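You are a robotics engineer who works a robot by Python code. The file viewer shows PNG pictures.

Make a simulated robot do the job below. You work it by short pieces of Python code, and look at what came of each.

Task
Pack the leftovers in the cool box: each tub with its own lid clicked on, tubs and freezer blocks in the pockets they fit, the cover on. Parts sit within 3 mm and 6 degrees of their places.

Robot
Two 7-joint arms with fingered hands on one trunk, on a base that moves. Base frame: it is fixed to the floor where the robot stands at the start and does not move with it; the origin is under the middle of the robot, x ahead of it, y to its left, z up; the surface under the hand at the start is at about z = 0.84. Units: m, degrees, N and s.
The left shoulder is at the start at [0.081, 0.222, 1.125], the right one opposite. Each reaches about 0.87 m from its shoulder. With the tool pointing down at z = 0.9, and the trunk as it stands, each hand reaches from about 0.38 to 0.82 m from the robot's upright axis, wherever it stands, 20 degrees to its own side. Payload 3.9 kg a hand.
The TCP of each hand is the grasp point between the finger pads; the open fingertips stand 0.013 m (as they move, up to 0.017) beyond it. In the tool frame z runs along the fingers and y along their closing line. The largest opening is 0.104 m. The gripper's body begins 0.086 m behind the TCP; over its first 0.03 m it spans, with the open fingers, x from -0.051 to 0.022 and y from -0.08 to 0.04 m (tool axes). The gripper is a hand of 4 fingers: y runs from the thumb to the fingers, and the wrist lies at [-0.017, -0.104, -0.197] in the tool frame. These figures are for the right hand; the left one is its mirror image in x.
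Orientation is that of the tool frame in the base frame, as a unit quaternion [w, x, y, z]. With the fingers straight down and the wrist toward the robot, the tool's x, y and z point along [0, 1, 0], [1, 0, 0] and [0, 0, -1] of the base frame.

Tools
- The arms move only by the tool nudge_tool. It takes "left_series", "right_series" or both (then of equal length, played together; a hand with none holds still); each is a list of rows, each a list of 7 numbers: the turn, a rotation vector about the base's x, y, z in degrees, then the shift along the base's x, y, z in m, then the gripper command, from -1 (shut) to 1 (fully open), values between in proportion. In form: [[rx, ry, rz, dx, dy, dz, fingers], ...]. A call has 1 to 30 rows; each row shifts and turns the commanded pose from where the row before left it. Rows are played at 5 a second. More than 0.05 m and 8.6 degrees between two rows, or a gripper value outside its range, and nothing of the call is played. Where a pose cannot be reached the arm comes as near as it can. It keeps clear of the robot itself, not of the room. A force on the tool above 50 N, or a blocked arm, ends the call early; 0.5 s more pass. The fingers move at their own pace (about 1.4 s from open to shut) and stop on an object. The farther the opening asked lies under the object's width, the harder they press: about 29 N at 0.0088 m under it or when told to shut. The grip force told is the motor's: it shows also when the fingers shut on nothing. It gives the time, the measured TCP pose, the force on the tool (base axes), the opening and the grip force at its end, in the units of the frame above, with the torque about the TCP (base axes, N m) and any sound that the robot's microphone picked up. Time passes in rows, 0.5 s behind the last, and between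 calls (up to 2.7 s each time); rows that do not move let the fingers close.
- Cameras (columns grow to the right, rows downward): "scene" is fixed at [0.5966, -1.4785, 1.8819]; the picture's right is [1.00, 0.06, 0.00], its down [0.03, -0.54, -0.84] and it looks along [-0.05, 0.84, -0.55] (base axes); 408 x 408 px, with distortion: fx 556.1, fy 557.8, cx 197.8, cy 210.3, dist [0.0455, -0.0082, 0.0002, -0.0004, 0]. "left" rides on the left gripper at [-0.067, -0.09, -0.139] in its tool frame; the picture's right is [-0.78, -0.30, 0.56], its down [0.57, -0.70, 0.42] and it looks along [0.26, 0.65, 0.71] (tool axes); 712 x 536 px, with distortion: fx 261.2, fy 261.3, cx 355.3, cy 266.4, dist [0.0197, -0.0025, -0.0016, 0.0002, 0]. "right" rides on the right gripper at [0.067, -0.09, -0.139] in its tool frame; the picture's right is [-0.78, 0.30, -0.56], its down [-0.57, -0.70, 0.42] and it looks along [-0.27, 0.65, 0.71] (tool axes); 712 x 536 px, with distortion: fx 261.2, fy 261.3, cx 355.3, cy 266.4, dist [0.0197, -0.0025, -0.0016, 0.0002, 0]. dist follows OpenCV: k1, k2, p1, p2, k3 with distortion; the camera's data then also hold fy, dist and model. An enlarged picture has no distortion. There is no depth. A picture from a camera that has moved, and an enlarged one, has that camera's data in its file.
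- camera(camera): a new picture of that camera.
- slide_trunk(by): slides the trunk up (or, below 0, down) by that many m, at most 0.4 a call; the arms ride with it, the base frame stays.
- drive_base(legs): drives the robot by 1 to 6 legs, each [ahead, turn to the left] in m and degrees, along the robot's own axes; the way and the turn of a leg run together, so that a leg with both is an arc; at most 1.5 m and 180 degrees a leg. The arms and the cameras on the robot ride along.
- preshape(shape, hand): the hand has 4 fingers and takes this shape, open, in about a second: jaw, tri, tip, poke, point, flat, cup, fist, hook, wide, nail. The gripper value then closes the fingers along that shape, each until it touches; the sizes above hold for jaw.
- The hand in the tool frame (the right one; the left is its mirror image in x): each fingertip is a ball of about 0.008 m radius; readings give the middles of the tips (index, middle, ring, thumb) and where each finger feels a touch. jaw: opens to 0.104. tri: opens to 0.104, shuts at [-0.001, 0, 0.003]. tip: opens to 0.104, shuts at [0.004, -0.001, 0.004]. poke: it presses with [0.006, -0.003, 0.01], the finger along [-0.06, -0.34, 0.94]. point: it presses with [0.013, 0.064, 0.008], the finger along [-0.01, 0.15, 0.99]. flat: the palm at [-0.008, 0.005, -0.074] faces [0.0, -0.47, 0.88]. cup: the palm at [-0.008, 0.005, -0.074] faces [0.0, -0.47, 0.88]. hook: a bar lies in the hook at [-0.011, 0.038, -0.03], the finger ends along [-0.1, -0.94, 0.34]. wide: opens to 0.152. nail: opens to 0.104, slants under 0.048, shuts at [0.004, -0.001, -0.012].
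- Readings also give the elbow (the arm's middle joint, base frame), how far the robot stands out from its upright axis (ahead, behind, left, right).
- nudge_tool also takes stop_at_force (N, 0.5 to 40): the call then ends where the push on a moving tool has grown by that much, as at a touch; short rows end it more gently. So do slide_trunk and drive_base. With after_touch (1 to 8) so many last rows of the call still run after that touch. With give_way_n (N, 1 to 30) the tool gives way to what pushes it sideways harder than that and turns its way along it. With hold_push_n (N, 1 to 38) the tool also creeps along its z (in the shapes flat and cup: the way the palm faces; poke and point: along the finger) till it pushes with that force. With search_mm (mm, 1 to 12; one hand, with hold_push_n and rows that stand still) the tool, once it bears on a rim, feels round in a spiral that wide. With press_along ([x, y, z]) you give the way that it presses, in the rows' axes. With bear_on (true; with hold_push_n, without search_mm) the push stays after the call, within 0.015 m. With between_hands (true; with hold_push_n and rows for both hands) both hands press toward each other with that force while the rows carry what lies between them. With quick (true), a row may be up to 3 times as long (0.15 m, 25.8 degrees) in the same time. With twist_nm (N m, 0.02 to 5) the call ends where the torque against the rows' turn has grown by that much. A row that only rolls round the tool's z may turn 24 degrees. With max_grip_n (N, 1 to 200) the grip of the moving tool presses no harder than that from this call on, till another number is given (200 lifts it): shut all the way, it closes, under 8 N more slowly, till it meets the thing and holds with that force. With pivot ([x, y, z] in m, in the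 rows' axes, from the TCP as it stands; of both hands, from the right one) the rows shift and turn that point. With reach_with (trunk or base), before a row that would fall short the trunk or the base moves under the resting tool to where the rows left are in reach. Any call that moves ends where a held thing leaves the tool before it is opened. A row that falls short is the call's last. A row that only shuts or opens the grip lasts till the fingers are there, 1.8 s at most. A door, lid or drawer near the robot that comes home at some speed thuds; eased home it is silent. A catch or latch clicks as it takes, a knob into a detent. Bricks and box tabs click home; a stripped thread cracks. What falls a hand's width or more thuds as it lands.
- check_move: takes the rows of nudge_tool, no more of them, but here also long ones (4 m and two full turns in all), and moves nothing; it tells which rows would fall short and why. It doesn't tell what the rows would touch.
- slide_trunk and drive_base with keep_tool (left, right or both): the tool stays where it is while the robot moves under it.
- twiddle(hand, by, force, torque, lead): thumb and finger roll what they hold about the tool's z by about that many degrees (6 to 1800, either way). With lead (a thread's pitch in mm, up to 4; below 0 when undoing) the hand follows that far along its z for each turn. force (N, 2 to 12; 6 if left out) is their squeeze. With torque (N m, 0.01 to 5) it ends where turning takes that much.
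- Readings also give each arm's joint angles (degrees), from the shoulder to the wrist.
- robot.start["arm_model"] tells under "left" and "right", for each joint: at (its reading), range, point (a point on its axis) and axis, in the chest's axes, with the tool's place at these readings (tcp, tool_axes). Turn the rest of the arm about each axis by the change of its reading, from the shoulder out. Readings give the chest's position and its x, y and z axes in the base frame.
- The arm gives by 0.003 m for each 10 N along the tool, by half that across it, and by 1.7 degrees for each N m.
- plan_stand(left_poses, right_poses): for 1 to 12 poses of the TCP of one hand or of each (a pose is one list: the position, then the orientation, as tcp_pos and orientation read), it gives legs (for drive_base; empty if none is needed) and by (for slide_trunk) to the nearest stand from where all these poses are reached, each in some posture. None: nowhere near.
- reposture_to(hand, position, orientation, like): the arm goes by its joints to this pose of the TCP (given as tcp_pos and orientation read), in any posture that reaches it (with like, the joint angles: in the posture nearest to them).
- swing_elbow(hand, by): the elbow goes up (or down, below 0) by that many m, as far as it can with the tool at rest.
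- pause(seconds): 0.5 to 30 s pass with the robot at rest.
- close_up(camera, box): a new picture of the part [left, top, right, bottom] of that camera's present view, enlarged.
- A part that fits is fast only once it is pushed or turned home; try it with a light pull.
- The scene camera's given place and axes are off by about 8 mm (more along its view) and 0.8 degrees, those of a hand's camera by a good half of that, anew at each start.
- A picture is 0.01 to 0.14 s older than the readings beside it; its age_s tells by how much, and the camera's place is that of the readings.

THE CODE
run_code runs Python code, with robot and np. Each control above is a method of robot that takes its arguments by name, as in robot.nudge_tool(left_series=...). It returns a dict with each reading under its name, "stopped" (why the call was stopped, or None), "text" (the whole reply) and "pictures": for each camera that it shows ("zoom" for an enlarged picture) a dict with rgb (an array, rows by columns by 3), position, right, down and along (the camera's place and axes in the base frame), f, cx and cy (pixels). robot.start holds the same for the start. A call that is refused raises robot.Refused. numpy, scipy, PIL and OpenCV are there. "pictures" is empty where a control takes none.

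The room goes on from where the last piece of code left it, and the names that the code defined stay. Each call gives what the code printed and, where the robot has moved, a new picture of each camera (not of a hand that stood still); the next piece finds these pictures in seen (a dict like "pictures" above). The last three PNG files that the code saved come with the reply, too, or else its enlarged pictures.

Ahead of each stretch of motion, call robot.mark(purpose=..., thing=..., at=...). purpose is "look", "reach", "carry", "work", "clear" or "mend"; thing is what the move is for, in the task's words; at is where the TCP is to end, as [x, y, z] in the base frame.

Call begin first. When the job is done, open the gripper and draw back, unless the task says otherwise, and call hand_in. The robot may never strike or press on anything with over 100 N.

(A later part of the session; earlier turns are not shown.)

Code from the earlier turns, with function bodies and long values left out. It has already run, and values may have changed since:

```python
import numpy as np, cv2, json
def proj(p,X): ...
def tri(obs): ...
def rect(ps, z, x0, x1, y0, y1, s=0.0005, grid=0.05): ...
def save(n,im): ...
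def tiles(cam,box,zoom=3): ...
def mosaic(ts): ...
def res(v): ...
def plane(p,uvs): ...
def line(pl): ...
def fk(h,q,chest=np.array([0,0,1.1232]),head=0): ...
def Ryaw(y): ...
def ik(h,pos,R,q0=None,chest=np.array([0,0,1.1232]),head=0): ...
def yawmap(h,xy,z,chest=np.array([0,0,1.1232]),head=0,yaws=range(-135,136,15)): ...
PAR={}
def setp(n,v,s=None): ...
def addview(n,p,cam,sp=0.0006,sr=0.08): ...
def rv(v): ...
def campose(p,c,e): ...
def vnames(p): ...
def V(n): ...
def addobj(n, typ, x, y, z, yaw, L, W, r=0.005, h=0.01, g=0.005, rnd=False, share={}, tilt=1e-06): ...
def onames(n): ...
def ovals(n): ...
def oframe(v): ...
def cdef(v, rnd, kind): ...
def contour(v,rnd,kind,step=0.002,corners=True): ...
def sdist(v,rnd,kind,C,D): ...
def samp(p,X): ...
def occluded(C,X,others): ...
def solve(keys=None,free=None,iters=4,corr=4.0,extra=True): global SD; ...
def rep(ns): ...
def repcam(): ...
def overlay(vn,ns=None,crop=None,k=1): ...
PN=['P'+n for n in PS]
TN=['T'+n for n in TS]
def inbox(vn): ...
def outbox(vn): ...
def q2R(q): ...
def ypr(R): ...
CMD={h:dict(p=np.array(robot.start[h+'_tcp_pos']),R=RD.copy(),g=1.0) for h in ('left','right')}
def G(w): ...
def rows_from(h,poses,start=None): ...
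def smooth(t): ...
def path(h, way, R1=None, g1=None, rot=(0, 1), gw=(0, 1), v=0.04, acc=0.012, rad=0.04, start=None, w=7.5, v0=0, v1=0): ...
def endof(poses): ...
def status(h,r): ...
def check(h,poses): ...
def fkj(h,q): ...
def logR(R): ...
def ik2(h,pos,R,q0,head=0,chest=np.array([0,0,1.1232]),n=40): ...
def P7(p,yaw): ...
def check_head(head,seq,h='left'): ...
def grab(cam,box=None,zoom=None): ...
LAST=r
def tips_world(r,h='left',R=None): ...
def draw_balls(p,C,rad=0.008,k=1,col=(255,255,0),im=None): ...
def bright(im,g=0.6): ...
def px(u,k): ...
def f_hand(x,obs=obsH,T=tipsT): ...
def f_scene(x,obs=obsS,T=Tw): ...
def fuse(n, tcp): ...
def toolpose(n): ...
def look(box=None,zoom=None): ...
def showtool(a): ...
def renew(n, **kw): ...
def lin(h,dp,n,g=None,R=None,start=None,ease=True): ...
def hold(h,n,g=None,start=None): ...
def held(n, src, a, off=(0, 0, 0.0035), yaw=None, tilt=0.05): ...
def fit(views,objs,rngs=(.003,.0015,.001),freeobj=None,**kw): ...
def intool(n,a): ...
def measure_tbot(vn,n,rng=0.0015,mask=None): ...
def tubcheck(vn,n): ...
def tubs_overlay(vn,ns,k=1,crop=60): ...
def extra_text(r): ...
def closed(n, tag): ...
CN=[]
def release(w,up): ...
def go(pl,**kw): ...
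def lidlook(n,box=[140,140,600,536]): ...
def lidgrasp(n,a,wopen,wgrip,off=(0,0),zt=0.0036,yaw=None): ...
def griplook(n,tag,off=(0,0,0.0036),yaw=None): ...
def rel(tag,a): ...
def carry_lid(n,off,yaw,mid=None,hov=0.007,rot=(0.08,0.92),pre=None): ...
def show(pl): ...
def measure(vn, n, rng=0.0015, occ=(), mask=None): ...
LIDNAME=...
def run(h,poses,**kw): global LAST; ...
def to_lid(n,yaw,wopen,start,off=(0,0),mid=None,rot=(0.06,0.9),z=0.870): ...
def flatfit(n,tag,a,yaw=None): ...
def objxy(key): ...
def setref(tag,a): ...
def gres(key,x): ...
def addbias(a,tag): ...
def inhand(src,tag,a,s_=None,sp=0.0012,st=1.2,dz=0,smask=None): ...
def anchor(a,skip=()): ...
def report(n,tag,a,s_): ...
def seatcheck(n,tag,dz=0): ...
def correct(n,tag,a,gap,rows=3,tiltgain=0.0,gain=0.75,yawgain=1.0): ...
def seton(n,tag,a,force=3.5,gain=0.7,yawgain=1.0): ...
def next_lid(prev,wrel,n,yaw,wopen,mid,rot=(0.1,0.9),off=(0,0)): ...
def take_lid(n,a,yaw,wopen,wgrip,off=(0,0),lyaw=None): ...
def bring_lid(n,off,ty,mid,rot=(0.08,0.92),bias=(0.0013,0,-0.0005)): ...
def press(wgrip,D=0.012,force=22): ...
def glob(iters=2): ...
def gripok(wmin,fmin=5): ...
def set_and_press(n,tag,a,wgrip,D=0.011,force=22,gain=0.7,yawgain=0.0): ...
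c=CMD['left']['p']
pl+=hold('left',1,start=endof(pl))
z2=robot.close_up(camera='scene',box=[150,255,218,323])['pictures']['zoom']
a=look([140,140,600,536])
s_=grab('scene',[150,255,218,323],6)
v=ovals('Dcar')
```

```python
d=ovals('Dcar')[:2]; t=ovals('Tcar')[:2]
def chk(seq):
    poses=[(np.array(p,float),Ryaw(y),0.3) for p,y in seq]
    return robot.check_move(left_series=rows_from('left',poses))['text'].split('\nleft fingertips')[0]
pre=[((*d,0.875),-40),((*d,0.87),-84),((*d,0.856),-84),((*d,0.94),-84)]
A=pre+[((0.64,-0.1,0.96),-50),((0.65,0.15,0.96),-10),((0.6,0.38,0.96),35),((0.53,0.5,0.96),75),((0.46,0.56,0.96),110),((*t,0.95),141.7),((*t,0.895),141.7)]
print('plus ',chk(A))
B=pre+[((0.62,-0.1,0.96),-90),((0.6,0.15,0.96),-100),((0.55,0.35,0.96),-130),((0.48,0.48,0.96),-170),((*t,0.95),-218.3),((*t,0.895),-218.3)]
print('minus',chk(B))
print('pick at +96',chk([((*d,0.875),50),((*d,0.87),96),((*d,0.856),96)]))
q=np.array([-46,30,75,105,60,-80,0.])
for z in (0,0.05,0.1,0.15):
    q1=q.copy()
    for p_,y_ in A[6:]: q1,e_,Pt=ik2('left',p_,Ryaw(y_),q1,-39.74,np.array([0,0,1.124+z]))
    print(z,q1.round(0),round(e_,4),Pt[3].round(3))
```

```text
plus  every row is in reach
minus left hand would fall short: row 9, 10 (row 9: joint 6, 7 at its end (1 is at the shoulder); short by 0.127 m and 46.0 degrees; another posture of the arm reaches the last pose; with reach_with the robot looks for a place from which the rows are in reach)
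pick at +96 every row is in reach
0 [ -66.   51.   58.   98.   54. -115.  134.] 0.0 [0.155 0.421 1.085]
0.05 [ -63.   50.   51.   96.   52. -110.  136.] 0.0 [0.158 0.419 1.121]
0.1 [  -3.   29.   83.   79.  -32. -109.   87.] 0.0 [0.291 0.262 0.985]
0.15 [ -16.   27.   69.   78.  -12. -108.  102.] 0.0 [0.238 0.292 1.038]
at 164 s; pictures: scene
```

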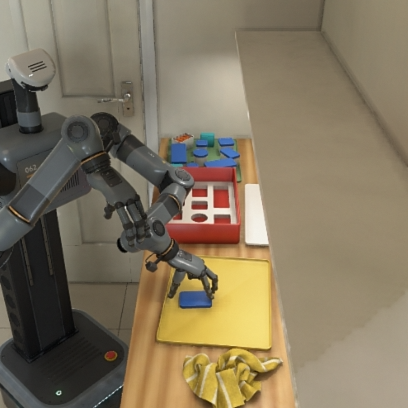

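```python
def rect_xz(p,o,ex,x0,x1,z0,z1,s=0.0002):
    xs=np.arange(x0,x1,s); zs=np.arange(z1,z0,-s); ex=np.array(ex)
    X=np.array(o)+xs[None,:,None]*ex+zs[:,None,None]*np.array([0,0,1.]); uv=proj(p,X).astype(np.float32)
    im=bright(cv2.remap(p['rgb'],uv[...,0],uv[...,1],cv2.INTER_CUBIC),0.6)
    for x in np.arange(np.ceil(x0*100)/100,x1,0.01):
        c=int((x-x0)/s); cv2.line(im,(c,0),(c,len(zs)),(255,255,0) if abs(x)<1e-6 else (255,255,255),1); cv2.putText(im,'%d'%round(x*1000),(c+2,12),0,0.4,(255,0,0),1)
    for z in np.arange(np.ceil(z0*100)/100,z1,0.01):
        r_=int((z1-z)/s); cv2.line(im,(0,r_),(len(xs),r_),(255,255,255),1); cv2.putText(im,'%d'%round(z*1000),(2,r_-2),0,0.4,(255,0,0),1)
    return im
ims=[]
for sv,lv in (('S53','L52'),('S74','L73')):
    p_,R_=toolpose(lv); ims.append(rect_xz(V(sv),p_,R_[:,1]*[1,1,0],-0.075,0.075,-0.025,0.075))
save('a.png',np.hstack(ims))
by=PAR['box.yaw']; BR=rv([0,0,by])
def rect_box(p,z,x0,x1,y0,y1,s=0.0005,o=(0.517,0.123)):
    xs=np.arange(x1,x0,-s); ys=np.arange(y1,y0,-s); X=np.stack([*np.meshgrid(xs,ys,indexing='ij'),np.zeros((len(xs),len(ys)))],-1)@BR.T+[o[0],o[1],z]
    uv=proj(p,X).astype(np.float32); im=cv2.remap(p['rgb'],uv[...,0],uv[...,1],cv2.INTER_CUBIC)
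    for x in np.arange(np.ceil(x0*100)/100,x1,0.01):
        r_=int(round((x1-x)/s)); cv2.line(im,(0,r_),(10,r_),(0,0,0),1); cv2.putText(im,'%d'%round(x*1000),(12,r_+4),0,0.35,(0,0,255),1)
    for y in np.arange(np.ceil(y0*50)/50,y1,0.02):
        c=int(round((y1-y)/s)); cv2.line(im,(c,0),(c,10),(0,0,0),1); cv2.putText(im,'%d'%round(y*1000),(c-12,22),0,0.35,(0,0,255),1)
    return im
save('b.png',np.vstack([np.hstack([rect_box(V(n),0.9175,-.15,.15,-.2,.2) for n in r_]) for r_ in (('L0','R0'),('S0','L10'))]))
rep(PN)
for n in PN: print(n,(((ovals(n)[:3]-[0.517,0.123,0])@BR)[:2]*1000).round(1))
```

```text
Pdump    x0.5900 y0.1975 z0.8593 yaw   2.75 L152.6 W55.5 r6.1 h10.0 g5.0  L34:144/0.06 L36:141/0.08 L38:139/0.07 L40:139/0.07 L73:9/0.10
Pcrk     x0.5981 y0.0277 z0.8593 yaw   2.75 L112.5 W55.6 r6.1 h10.0 g5.0  L32:86/0.13 L34:80/0.16 L36:70/0.14 L38:66/0.21 L40:62/0.14
Pcar     x0.5123 y0.2309 z0.8593 yaw   2.75 L84.7 W55.6 r6.1 h10.0 g5.0  L38:69/0.02 L40:69/0.02 L73:38/0.01 L75:21/0.01 L77:12/0.06
Psaus    x0.4392 y0.2304 z0.8593 yaw   2.75 L77.7 W42.7 r6.1 h10.0 g5.0  L38:39/0.03 L40:35/0.04 L73:34/0.09 L75:23/0.09 L77:18/0.16
Ppeas    x0.5169 y0.1359 z0.8593 yaw   2.75 L55.5 W55.6 r6.1 h10.0 g5.0  L32:82/0.07 L34:78/0.07 L36:68/0.05 L38:64/0.05 L40:60/0.05
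Poli     x0.4433 y0.1454 z0.8593 yaw   2.75 L42.7 W42.7 r6.1 h10.0 g5.0  L24:72/0.02 L26:65/0.02 L28:53/0.02 L32:15/0.09 L34:11/0.09
Pgrav    x0.5206 y0.0570 z0.8593 yaw   0.00 L55.4 W55.4 r6.1 h10.0 g5.0  L0:86/0.08 R0:86/0.04 L1:5/0.08 L10:87/0.02 L32:5/0.30
Pberr    x0.5241 y-0.0148 z0.8593 yaw   0.00 L42.5 W42.5 r6.1 h10.0 g5.0  L0:22/0.07 R0:66/0.01 L1:38/0.03 L10:44/0.03
Pb1      x0.4471 y0.0695 z0.8593 yaw   2.75 L60.7 W32.5 r6.1 h10.0 g5.0  S0:80/0.15 L0:32/0.04 R0:17/0.03
Pb2      x0.4509 y-0.0124 z0.8593 yaw   2.75 L60.7 W32.8 r6.1 h10.0 g5.0  R0:80/0.00
Pdump [76.5 70.9]
Pcrk [ 76.4 -99.1]
Pcar [  0.5 108. ]
Psaus [-72.6 111. ]
Ppeas [ 0.5 12.9]
Poli [-72.6  25.9]
Pgrav [  0.4 -66.1]
Pberr [   0.5 -138. ]
Pb1 [-72.4 -50.1]
Pb2 [ -72.5 -132.1]
at 164 s; pictures: a.png, b.png
```

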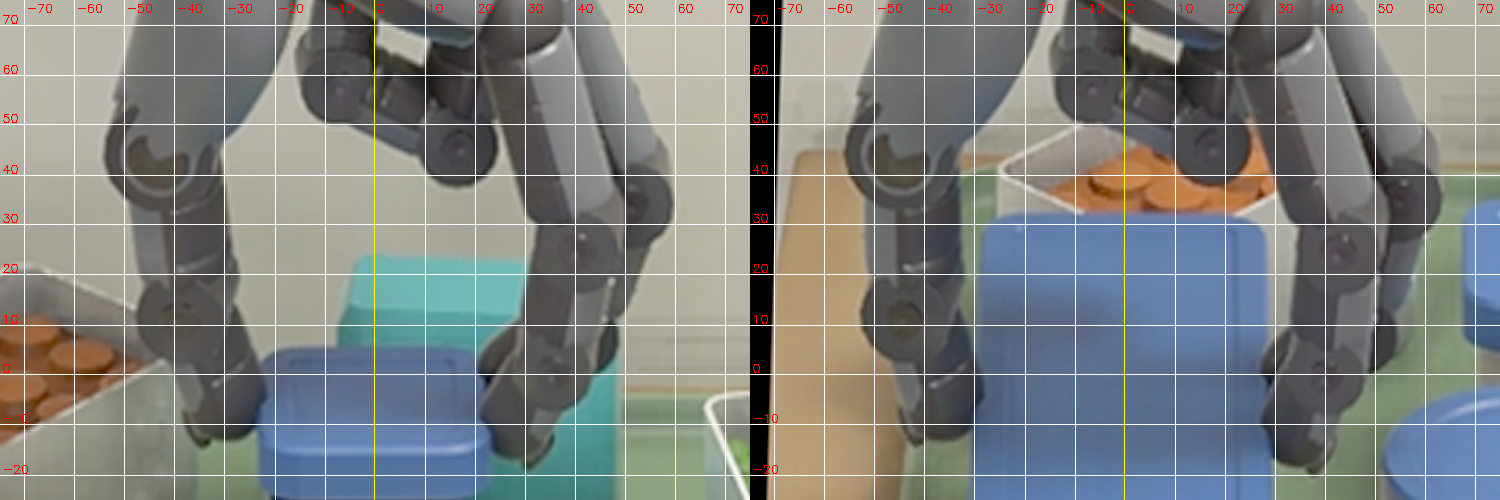

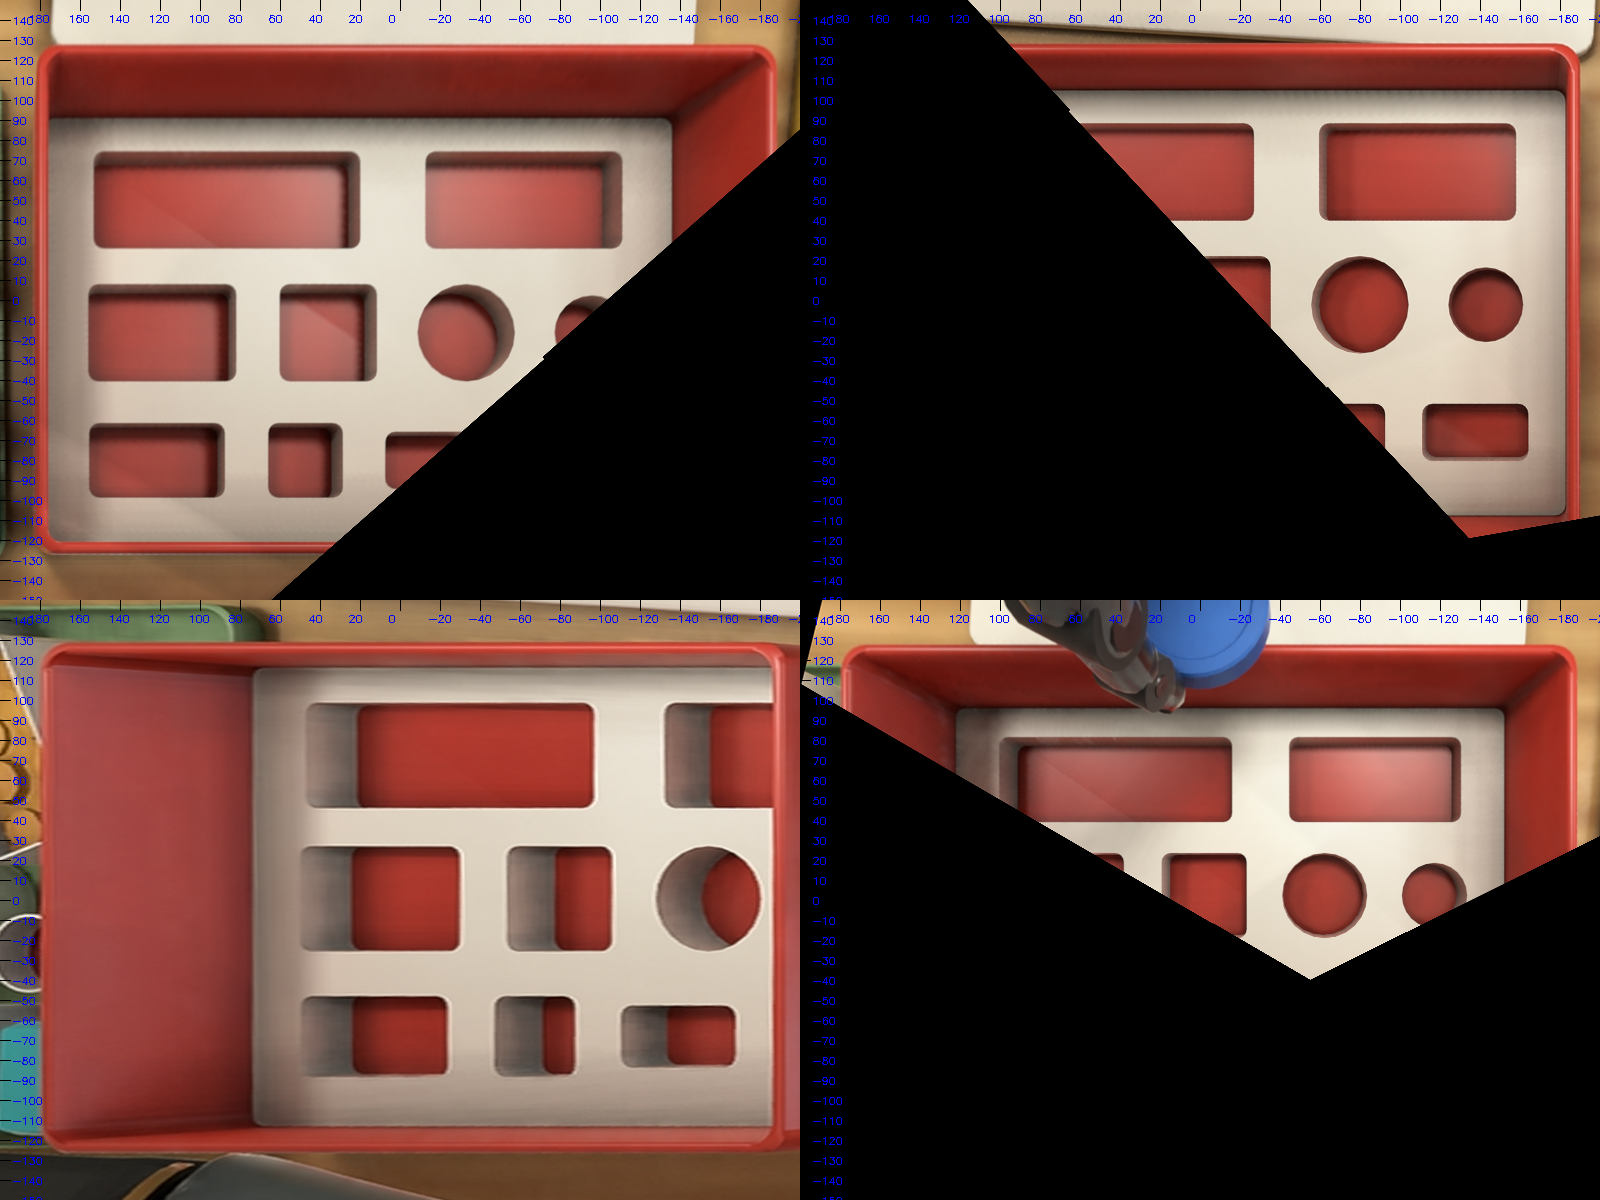

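```python
v=ovals('Dcar'); yaw=np.degrees(v[3])-180; c=CMD['left']['p']
robot.mark(purpose='mend',thing=LIDNAME['car'],at=[v[0],v[1],0.856])
pl=path('left',[((c[0]+v[0])/2-0.001,v[1],0.889),(v[0]-0.0015,v[1],0.871)],Ryaw(yaw),G(0.070),rad=0.012,acc=0.01,w=8.0)
print(len(pl)); r=go(pl)
a=look([140,140,600,536]); fit([a],['Dcar'],freeobj=[],rngs=(.003,.0012)); p,R=showtool(a); print('in tool',((ovals('Dcar')[:3]-p)@R*1000).round(1)); rep(['Dcar'])
def chk2(seq,base,start=None):
    # test poses as if the base stood at (x, y, heading); nothing moves
    x0,y0,h0=LAST['robot x, y, heading']; Rr=rv([0,0,np.radians(h0-base[2])])
    poses=[(Rr@(np.array(p,float)-[base[0],base[1],0])+[x0,y0,0],Rr@(Ryaw(y) if np.isscalar(y) else y),0.3) for p,y in seq]
    return robot.check_move(left_series=rows_from('left',poses))['text'].split('\nleft fingertips')[0]
def legend(x,y,h,d,t):
    hm=np.radians(h+t/2); k=np.sinc(np.radians(t)/2/np.pi); return (x+d*k*np.cos(hm),y+d*k*np.sin(hm),h+t)
B2=legend(0,0,-39.74,-0.155,20); print(B2)
t=ovals('Tcar')[:2]
head=[((0.47,-0.05,0.96),-64),((0.52,0.2,0.96),0),((0.52,0.42,0.96),70),((*t,0.95),141.7),((*t,0.895),141.7),((*t,0.96),141.7)]
print('car',chk2(head,B2))
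def TILTED(yaw,al): return rv(np.radians(-al)*np.array([-np.sin(np.radians(yaw)),np.cos(np.radians(yaw)),0]))@Ryaw(yaw)
PL2={'dump':(5.5,2.75,12.5),'crk':(-66.3,2.75,12.5),'saus':(36.5,2.75,-6),'oli':(3,2.75,-6),'car':(141.7,2.75,0),'peas':(13,2.75,0),'grav':(10,2.75,0),'berr':(-30,2.75,0),'b1':(-1,-87.25,0),'b2':(87,2.75,-4)}
for n,(y1,y2,al) in PL2.items():
    s=ovals({'b1':'B1','b2':'B2','car':'Tcar'}.get(n,'C'+n))[:2]; d=ovals('P'+n)[:2]
    print(n,chk2([((0.5,0.15,0.99),0),((*s,0.97),y1),((*s,0.895),y1),((*s,0.995),y1),((*d,0.995),y2),((*d,0.905),TILTED(y2,al)),((*d,0.96),y2)],B2))
```

```text
12
t 166.6   
   pos [ 0.533  -0.3317  0.8705] ypr [-84.16   0.21  -0.35] read-cmd [ 2.2 -0.1 -0.5] F [0.6, 0.9, -0.9] mean None T [0.0, -0.03, -0.03] open 0.0704 grip 0.1
   q [54.1, 54.2, -55.8, 104.4, 65.0, -55.4, 15.1] elbow [0.4848, 0.1203, 1.0565] touch None
tool by vision [ 0.5328 -0.3322  0.8712] [-84.23   0.22  -0.32] minus cmd [ 1.9 -0.6  0.2] [-0.3  -0.25 -0.31]
in tool [-0.4 -0.7 18.4]
Dcar     x0.5323 y-0.3316 z0.8528 yaw  96.08 L87.9 W58.8 r9.3 h9.7 g6.5  S87:121/0.06 L86:105/0.09 L88:110/0.10
(np.float64(-0.13390199969296332), np.float64(0.07650029641475622), -19.740000000000002)
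car every row is in reach
dump every row is in reach
crk every row is in reach
saus every row is in reach
oli every row is in reach
car every row is in reach
peas every row is in reach
grav every row is in reach
berr every row is in reach
b1 every row is in reach
b2 every row is in reach
at 167 s; pictures: scene, left, 617_zoom.png, 618_zoom.png, 619_zoom.png
```

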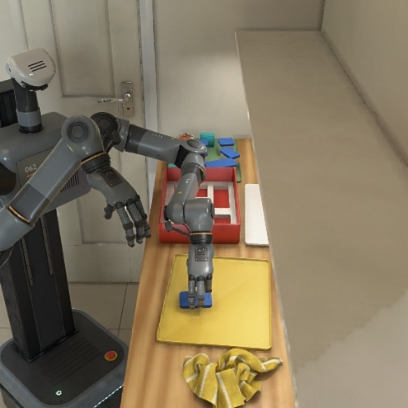

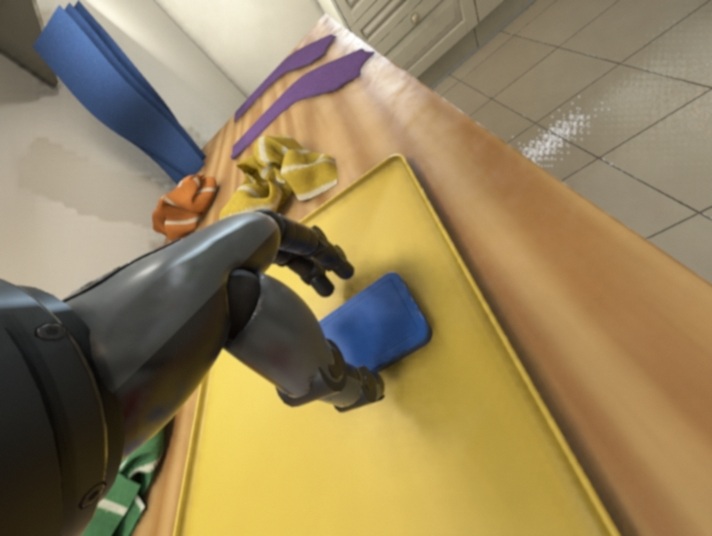

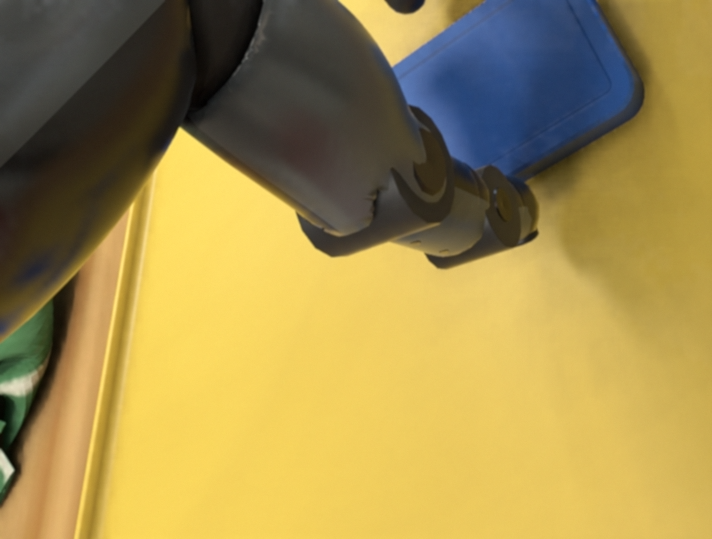

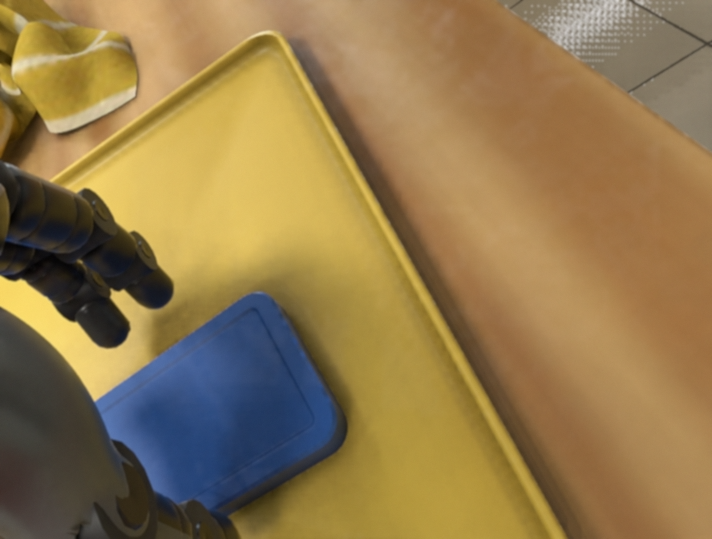

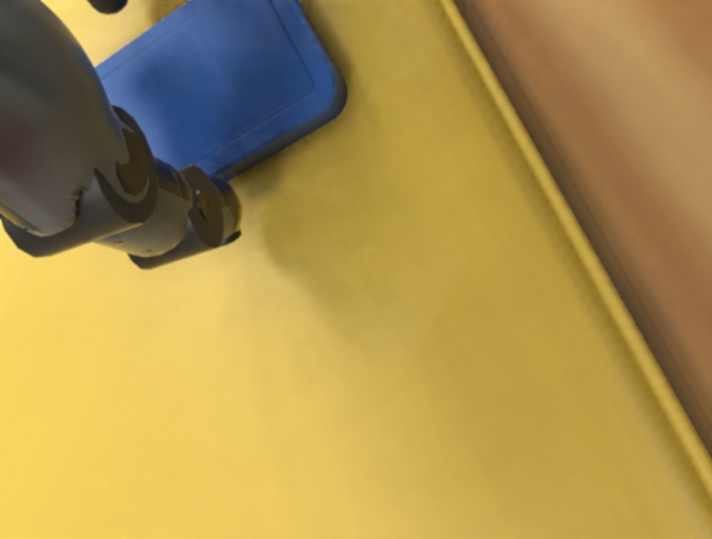

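```python
import inspect
robot.mark(purpose='mend',thing=LIDNAME['car'],at=[0.5323,-0.3316,0.857])
a,off,dy=take_lid('car',a,yaw,0.066,0.0505)
print(off,dy); gripok(0.05)
```

```text
shift mm [ -0.4   0.6 -14.6]
t 168.7   
   pos [ 0.5323 -0.3305  0.8567] ypr [-83.58  -0.24  -0.22] read-cmd [1.9 0.5 0.3] F [-0.1, 0.9, 2.4] mean [0.0, 0.19, 1.54] T [0.05, 0.03, 0.01] open 0.0527 grip 18.1
   q [52.9, 53.6, -56.4, 103.7, 63.9, -54.3, 15.5] elbow [0.4828, 0.1264, 1.0501] touch [[-0.0107, 0.0296, 0.0037], [0.0112, 0.0296, 0.0031], None, [-0.0005, -0.0302, 0.0036]]
tool by vision [ 0.5342 -0.3321  0.8573] [-83.48  -0.2   -0.17] minus cmd [ 3.7 -1.   0.9] [-0.4  -0.    0.22]
Hcar0f   x0.5310 y-0.3308 z0.8528 yaw -84.71 L87.9 W58.8 r9.3 h9.7 g6.5  S83:120/0.60 L82:143/0.34 L89:95/0.16
Hcar0f in tool [-0.05 -0.57  3.72] rot vs tool (base axes) [ 0.17 -0.26 -1.1 ] sd [0.42, 0.07, 0.0, 0.15, 0.0, 0.0]
[-4.63714052e-05 -5.69356414e-04  3.71880330e-03] -1.1042140731531873
grip ok
at 169 s; pictures: scene, left, a.png
```

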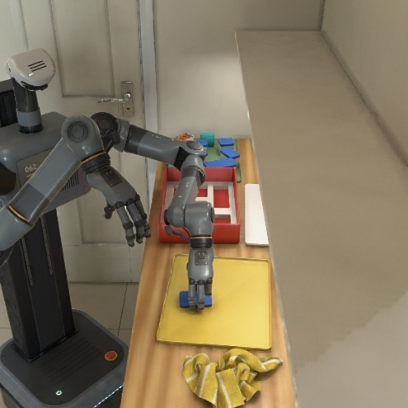

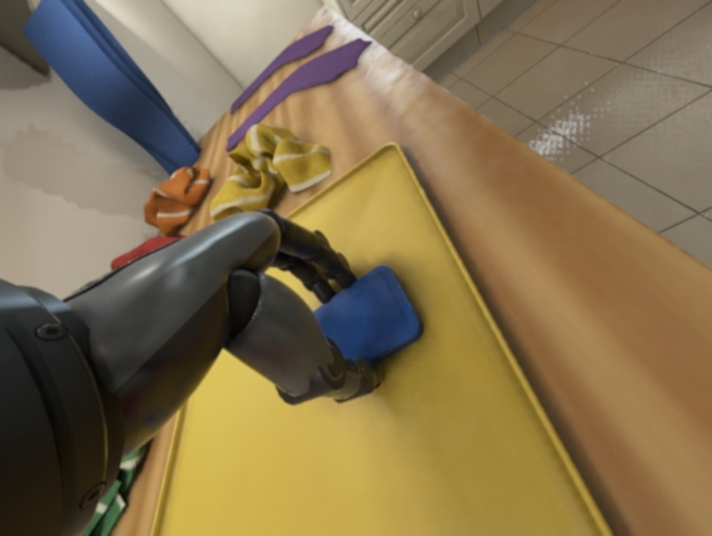

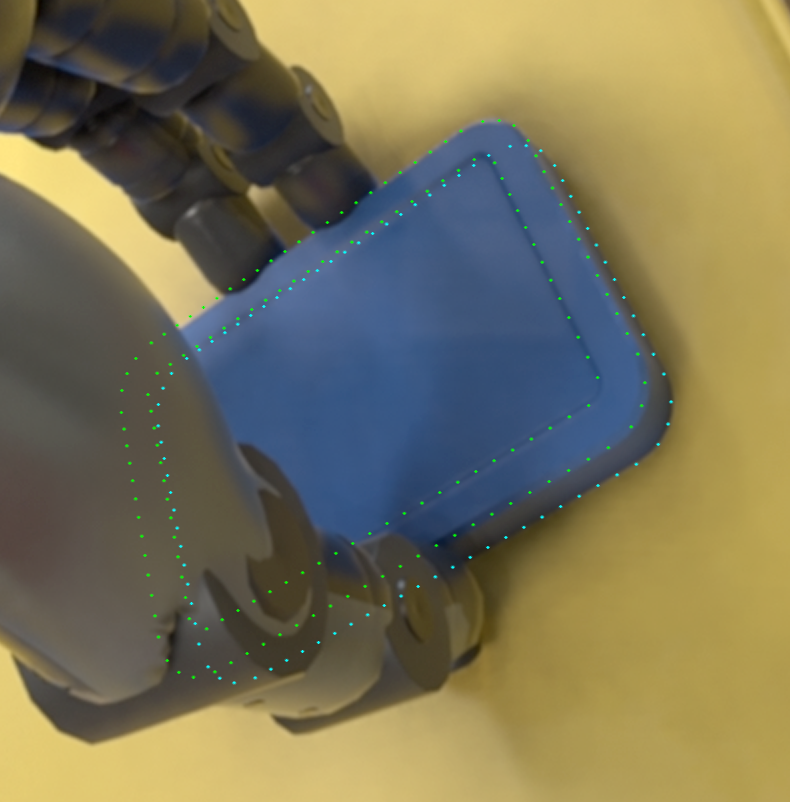

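```python
print(LAST['text'][-1500:])
robot.mark(purpose='carry',thing=LIDNAME['car'],at=[0.532,-0.331,0.965])
c=CMD['left']['p']
pl=path('left',[[c[0],c[1],0.965]],acc=0.010)
r=go(pl)
b=look([200,100,712,536])
print(gripok(0.05))
```

```text
time: 168.7
left_tcp_pos: [0.5323, -0.3305, 0.8567]
left_orientation: [0.002, 0.998, 0.056, -0.002]
left_force: [-0.1, 0.9, 2.4]
left_mean force: [0.0, 0.19, 1.54]
left_wrist_torque: [0.05, 0.03, 0.01]
left_opening: 0.0527
left_finger_force: 18.1
left_shape: tri
left_fingertips: [[-0.0104, 0.0344, 0.0045], [0.0109, 0.0339, 0.0042], [0.0303, -0.007, -0.0558], [-0.0002, -0.0363, 0.0029]]
left_touch: [[-0.0107, 0.0296, 0.0037], [0.0112, 0.0296, 0.0031], -, [-0.0005, -0.0302, 0.0036]]
left_joint angles: [52.9, 53.6, -56.4, 103.7, 63.9, -54.3, 15.5]
left_elbow: [0.4828, 0.1264, 1.0501]
right_tcp_pos: [0.3826, -0.4703, 1.1813]
right_orientation: [0.0, 0.905, 0.425, -0.001]
right_force: [1.0, 0.6, 0.2]
right_mean force: [0.07, -0.04, 0.1]
right_wrist_torque: [0.03, 0.0, -0.02]
right_opening: 0.1038
right_finger_force: 0.0
right_shape: jaw
right_fingertips: [[0.0119, 0.0588, 0.0025], [-0.0111, 0.0596, 0.0041], [-0.0353, 0.0603, -0.0005], [-0.0006, -0.0599, 0.0014]]
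right_joint angles: [73.2, 40.0, -25.7, 104.2, 52.1, -115.0, 51.9]
right_elbow: [0.0646, -0.4808, 1.119]
left joints allow a turn about the tool's z of: [100.0, -180.0]
trunk travel left (down, up): [-0.577, 0.363]
robot x, y, heading: [-0.0004, 0.002, -39.9]
stands out: [0.684, 0.24, 0.478, 0.406]
chest position: [-0.0002, 0.0003, 1.1269]
chest axes: [[0.7688, -0.6395, 0.0002], [0.6395, 0.7688, -0.0001], [-0.0001, 0.0002, 1.0]]
t 170.5   
   pos [ 0.5323 -0.3314  0.9634] ypr [-83.46  -0.22   0.13] read-cmd [ 1.9 -0.4 -1.6] F [-0.2, -0.4, 0.2] mean None T [0.01, -0.01, -0.02] open 0.0532 grip 8.7
   q [62.5, 57.2, -50.9, 106.2, 74.5, -64.4, 16.1] elbow [0.4955, 0.1163, 1.0955] touch [[-0.0106, 0.0277, 0.0041], [0.0114, 0.0283, 0.0041], None, [-0.0007, -0.0305, 0.0034]]
grip ok
True
at 171 s; pictures: scene, left, 642_zoom.png, 643_zoom.png, 644_zoom.png
```

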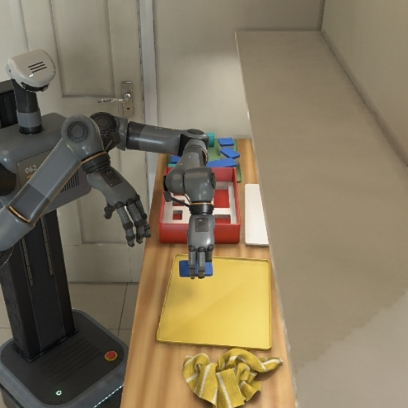

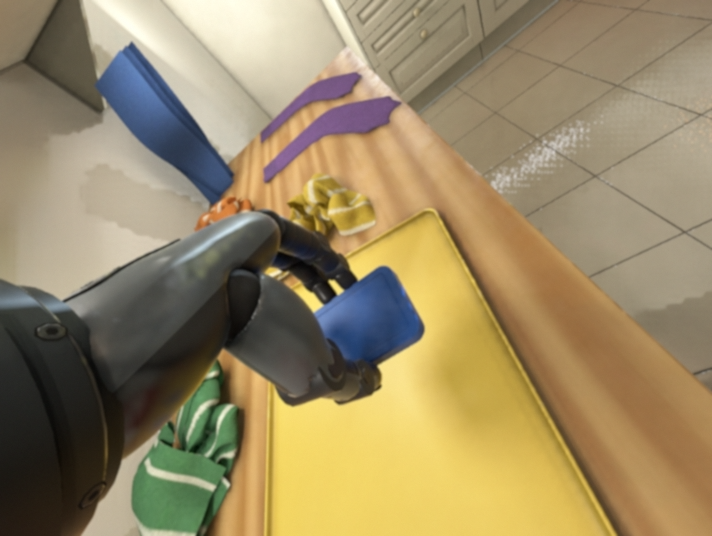

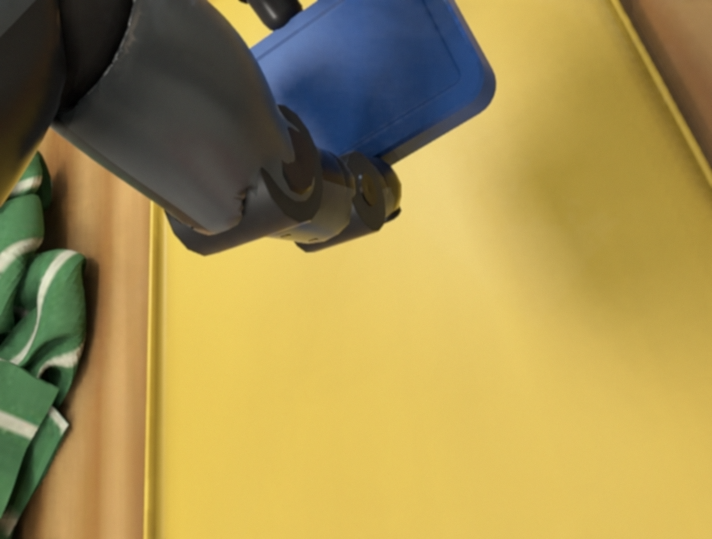

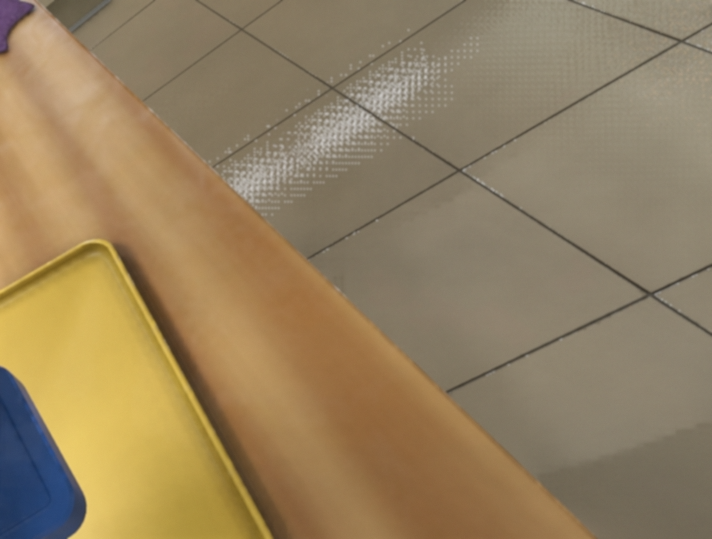

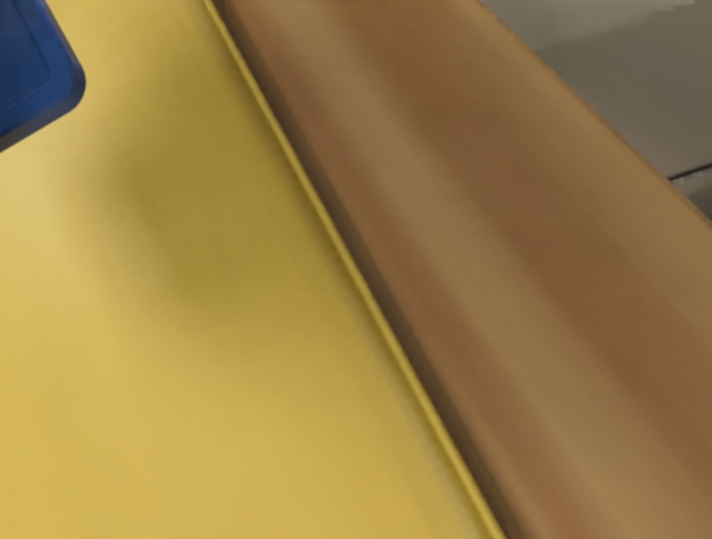

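```python
old=LAST
robot.mark(purpose='carry',thing=LIDNAME['car'],at=[0.47,-0.05,0.965])
r=robot.drive_base(legs=[[-0.155,20]])
print(r['text'][:1600])
LAST=r
```

```text
time: 172.4
left_tcp_pos: [0.4793, -0.0534, 0.9652]
left_orientation: [0.0, 0.974, 0.227, -0.001]
left_force: [0.2, -0.2, -0.1]
left_wrist_torque: [0.04, -0.01, -0.01]
left_opening: 0.0532
left_finger_force: 9.5
left_shape: tri
left_fingertips: [[-0.0104, 0.0344, 0.0045], [0.0109, 0.0339, 0.0042], [0.0305, -0.0053, -0.0646], [-0.0002, -0.0369, 0.0031]]
left_touch: [[-0.0096, 0.0284, 0.0039], [0.0106, 0.0276, 0.005], -, [-0.0003, -0.0322, 0.0031]]
left_joint angles: [62.5, 57.1, -50.9, 106.1, 74.4, -64.3, 16.1]
left_elbow: [0.2922, 0.3552, 1.095]
right_tcp_pos: [0.3859, -0.2325, 1.1821]
right_orientation: [0.001, 0.818, 0.575, -0.001]
right_force: [0.2, -0.7, -0.2]
right_wrist_torque: [-0.02, 0.0, 0.01]
right_opening: 0.1038
right_finger_force: 0.1
right_shape: jaw
right_fingertips: [[0.0119, 0.0588, 0.0025], [-0.0111, 0.0596, 0.0041], [-0.0353, 0.0603, -0.0005], [-0.0006, -0.0599, 0.0014]]
right_joint angles: [73.6, 39.9, -25.6, 103.8, 52.2, -115.1, 51.8]
right_elbow: [0.0888, -0.3536, 1.1178]
trunk travel left (down, up): [-0.576, 0.364]
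robot x, y, heading: [-0.1301, 0.0776, -19.8]
stands out: [0.685, 0.239, 0.482, 0.404]
chest position: [-0.1342, 0.0792, 1.1229]
chest axes: [[0.9402, -0.3405, 0.0009], [0.3405, 0.9402, -0.0009], [-0.0006, 0.0011, 1.0]]
at 172 s; pictures: scene, right, left
```

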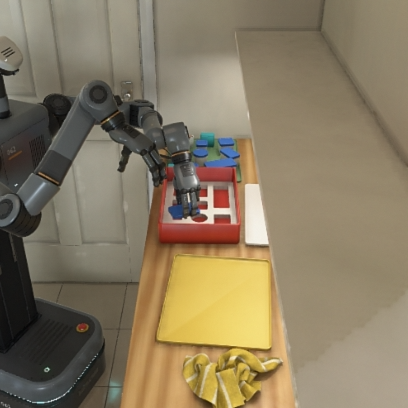

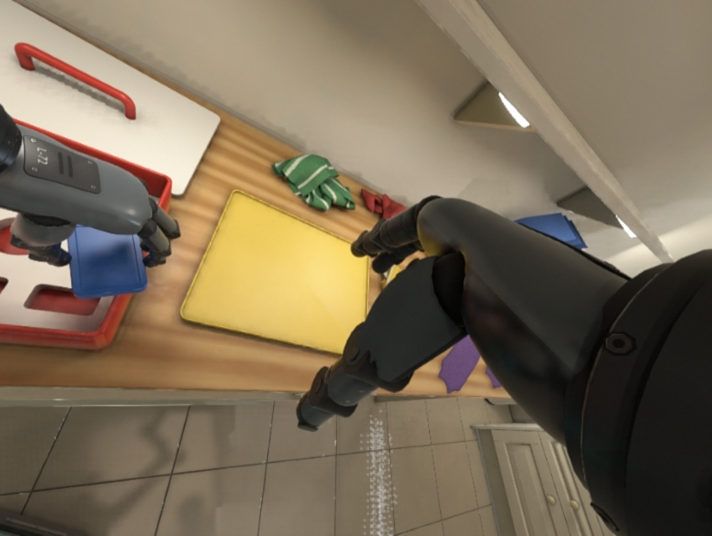

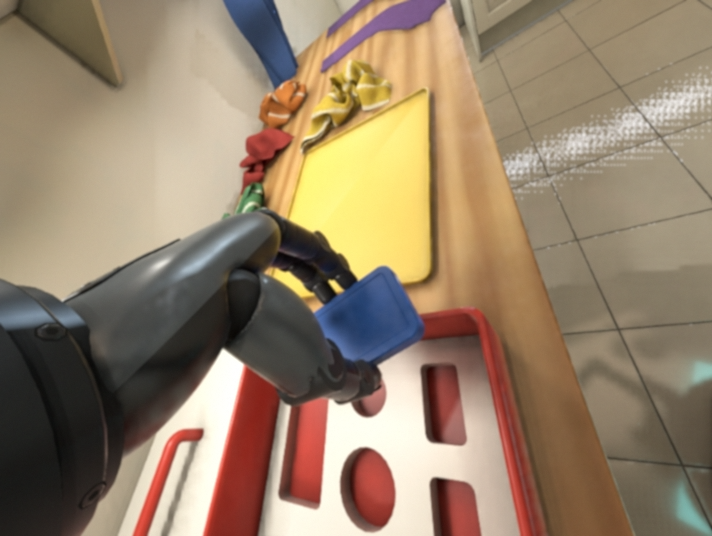

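```python
dR=rv([0,0,np.radians(19.846)])
Hh=rv([0,0,np.radians(-19.908)]); BASE=np.array([-0.1335,0.0785,0])
SH=BASE+Hh@np.array([0.081,0.222,0])+[0,0,1.125]
c=CMD['left']; pnew=dR@c['p']+BASE; print('pred',pnew,'read',LAST['left_tcp_pos'])
CMD['left']=dict(p=pnew,R=dR@c['R'],g=c['g'])
def show(pl):
    for p,R,g in pl: print(p.round(3),ypr(R),'wrist dist %.3f'%np.linalg.norm(p+R@[0.017,-0.104,-0.197]-SH),'wrist',(p+R@[0.017,-0.104,-0.197]).round(3))
a=look([100,100,712,536]); anchor(a)
save('a.png',overlay(a,PN))
```

```text
pred [ 0.47781133 -0.05280151  0.965     ] read [0.4793, -0.0534, 0.9652]
tool by vision [ 0.4798 -0.053   0.9647] [-63.68  -0.18   0.16] minus cmd [ 2.  -0.2 -0.3] [-0.07 -0.    0.17]
   anchors {'Pcrk.t': 107, 'Pgrav.t': 76, 'Pberr.t': 37, 'Pb1.t': 39, 'Pb2.t': 67}
at 172 s; pictures: a.png
```

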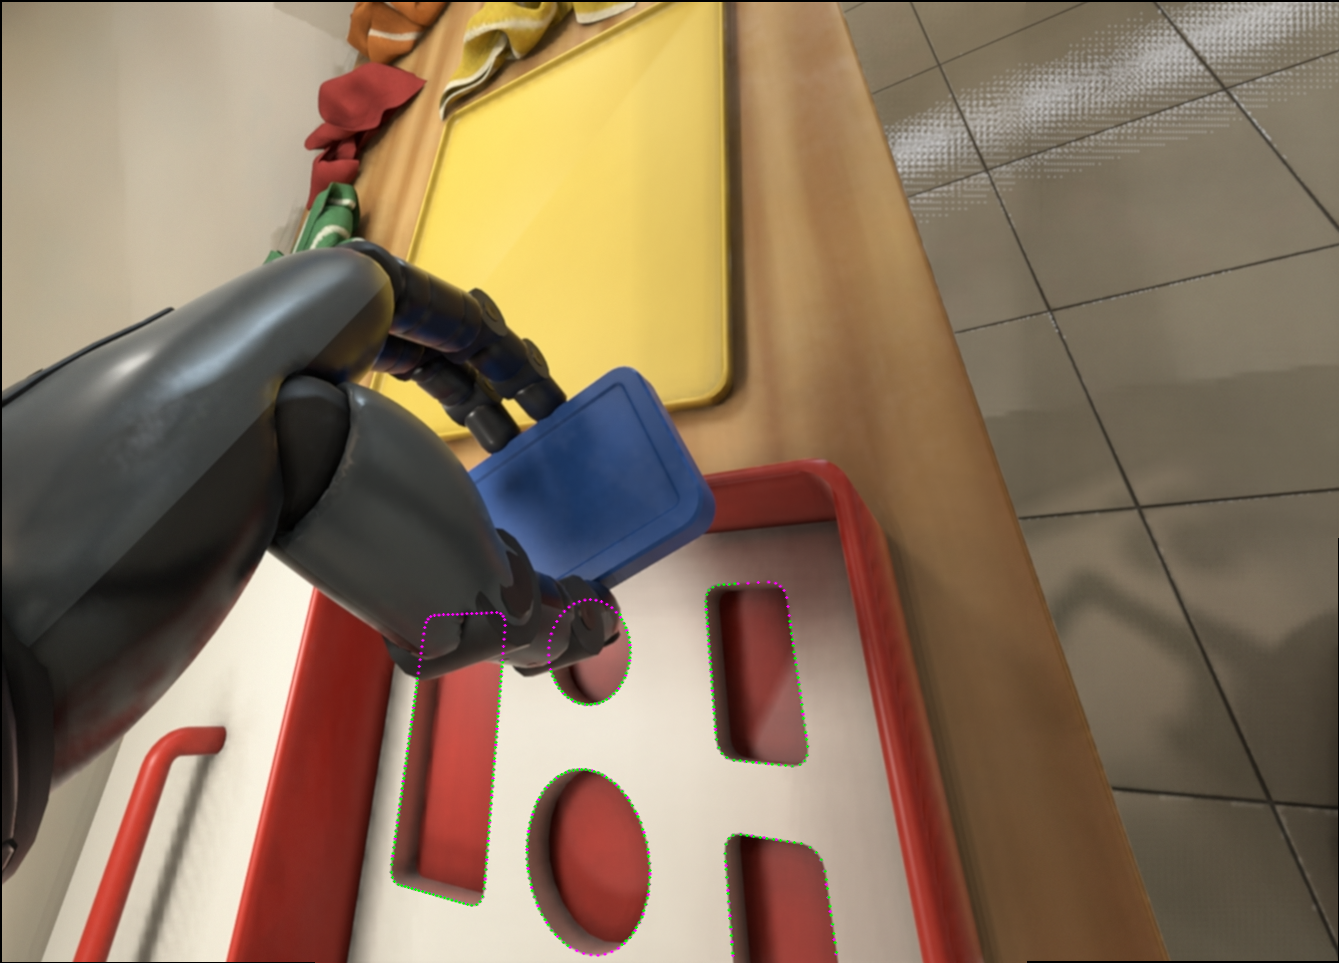

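```python
RV1=mosaic(tiles('right',[0,0,330,380],3))
s_=grab('scene',[160,118,245,186],6)
save('a.png',tubs_overlay(s_,TN+CN+['B1','B2'],2,60))
src=inspect.getsource(path).replace("v0=0,v1=0):","v0=0,v1=0,rvec=None):").replace("rvec=Rot.from_matrix(R1@R0.T).as_rotvec();","rvec=Rot.from_matrix(R1@R0.T).as_rotvec() if rvec is None else np.array(rvec);")
exec(src)
t=ovals('Tcar'); ty=np.degrees(t[3])+180-dy; R1=Ryaw(ty); print(ty)
tgt=t[:3]+[0,0,0.0098+0.0065]-R1@off-np.array([0.0013,0,-0.0005])
c=CMD['left']; y0=ypr(c['R'])[0]
rvec=np.array([0,0,np.radians(ty-y0)])
pl=path('left',[(0.53,0.2,0.965),(0.52,0.42,0.962),(tgt[0],tgt[1],0.958),tuple(tgt)],R1,rad=[0.12,0.12,0.035],v=0.048,acc=0.014,rot=(0.0,0.93),w=8.3,rvec=rvec)
print(len(pl)); show(pl)
print(robot.check_move(left_series=rows_from('left',pl[::2][:30]))['text'])
```

```text
142.82697433526374
30
[ 0.479 -0.045  0.965] [-62.58  -0.15   0.23] wrist dist 0.477 wrist [0.447 0.055 1.162]
[ 0.484 -0.024  0.965] [-58.67  -0.15   0.23] wrist dist 0.467 wrist [0.445 0.073 1.162]
[0.491 0.009 0.965] [-51.34  -0.15   0.23] wrist dist 0.452 wrist [0.44  0.1   1.162]
[0.497 0.04  0.965] [-43.14  -0.15   0.23] wrist dist 0.439 wrist [0.434 0.124 1.162]
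[0.503 0.068 0.965] [-34.95  -0.15   0.23] wrist dist 0.428 wrist [0.428 0.142 1.162]
[0.508 0.094 0.965] [-26.75  -0.15   0.23] wrist dist 0.420 wrist [0.424 0.156 1.162]
[0.512 0.118 0.965] [-18.56  -0.15   0.23] wrist dist 0.414 wrist [0.42  0.168 1.162]
[0.516 0.142 0.965] [-10.36  -0.15   0.23] wrist dist 0.410 wrist [0.418 0.178 1.162]
[0.519 0.164 0.965] [-2.17 -0.15  0.23] wrist dist 0.407 wrist [0.417 0.186 1.162]
[0.522 0.186 0.965] [ 6.03 -0.15  0.23] wrist dist 0.406 wrist [0.417 0.193 1.162]
[0.523 0.208 0.965] [14.22 -0.15  0.23] wrist dist 0.407 wrist [0.419 0.199 1.162]
[0.525 0.229 0.964] [22.42 -0.15  0.23] wrist dist 0.410 wrist [0.423 0.206 1.162]
[0.526 0.25  0.964] [30.61 -0.15  0.23] wrist dist 0.414 wrist [0.428 0.212 1.162]
[0.526 0.271 0.964] [38.81 -0.15  0.23] wrist dist 0.420 wrist [0.434 0.22  1.161]
[0.526 0.292 0.964] [47.   -0.15  0.23] wrist dist 0.427 wrist [0.442 0.228 1.161]
[0.525 0.313 0.963] [55.2  -0.15  0.23] wrist dist 0.435 wrist [0.452 0.238 1.161]
[0.523 0.334 0.963] [63.39 -0.15  0.23] wrist dist 0.445 wrist [0.461 0.25  1.161]
[0.521 0.355 0.963] [71.59 -0.15  0.23] wrist dist 0.455 wrist [0.472 0.263 1.16 ]
[0.517 0.377 0.963] [79.78 -0.15  0.23] wrist dist 0.465 wrist [0.482 0.279 1.16 ]
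[0.513 0.399 0.962] [87.98 -0.15  0.23] wrist dist 0.476 wrist [0.492 0.297 1.16 ]
[0.507 0.422 0.962] [96.17 -0.15  0.23] wrist dist 0.487 wrist [0.5   0.317 1.159]
[0.499 0.445 0.961] [104.37  -0.15   0.23] wrist dist 0.497 wrist [0.508 0.341 1.159]
[0.49  0.469 0.961] [112.56  -0.15   0.23] wrist dist 0.507 wrist [0.513 0.367 1.158]
[0.478 0.495 0.96 ] [120.76  -0.15   0.23] wrist dist 0.517 wrist [0.515 0.397 1.158]
[0.462 0.522 0.96 ] [128.95  -0.15   0.23] wrist dist 0.525 wrist [0.514 0.431 1.157]
[0.445 0.554 0.959] [137.1   -0.15   0.23] wrist dist 0.535 wrist [0.508 0.471 1.156]
[0.43  0.581 0.956] [142.65  -0.15   0.23] wrist dist 0.542 wrist [0.501 0.504 1.154]
[0.422 0.595 0.942] [142.82  -0.15   0.23] wrist dist 0.541 wrist [0.493 0.519 1.139]
[0.42  0.598 0.922] [142.82  -0.15   0.23] wrist dist 0.541 wrist [0.492 0.522 1.119]
[0.42  0.598 0.914] [142.82  -0.15   0.23] wrist dist 0.541 wrist [0.492 0.522 1.111]
every row is in reach
left fingertips at the last pose, as now bent (base frame): [[0.401, 0.626, 0.917], [0.388, 0.609, 0.917], [0.408, 0.57, 0.985], [0.452, 0.575, 0.918]]
at 172 s; pictures: scene, a.png
```

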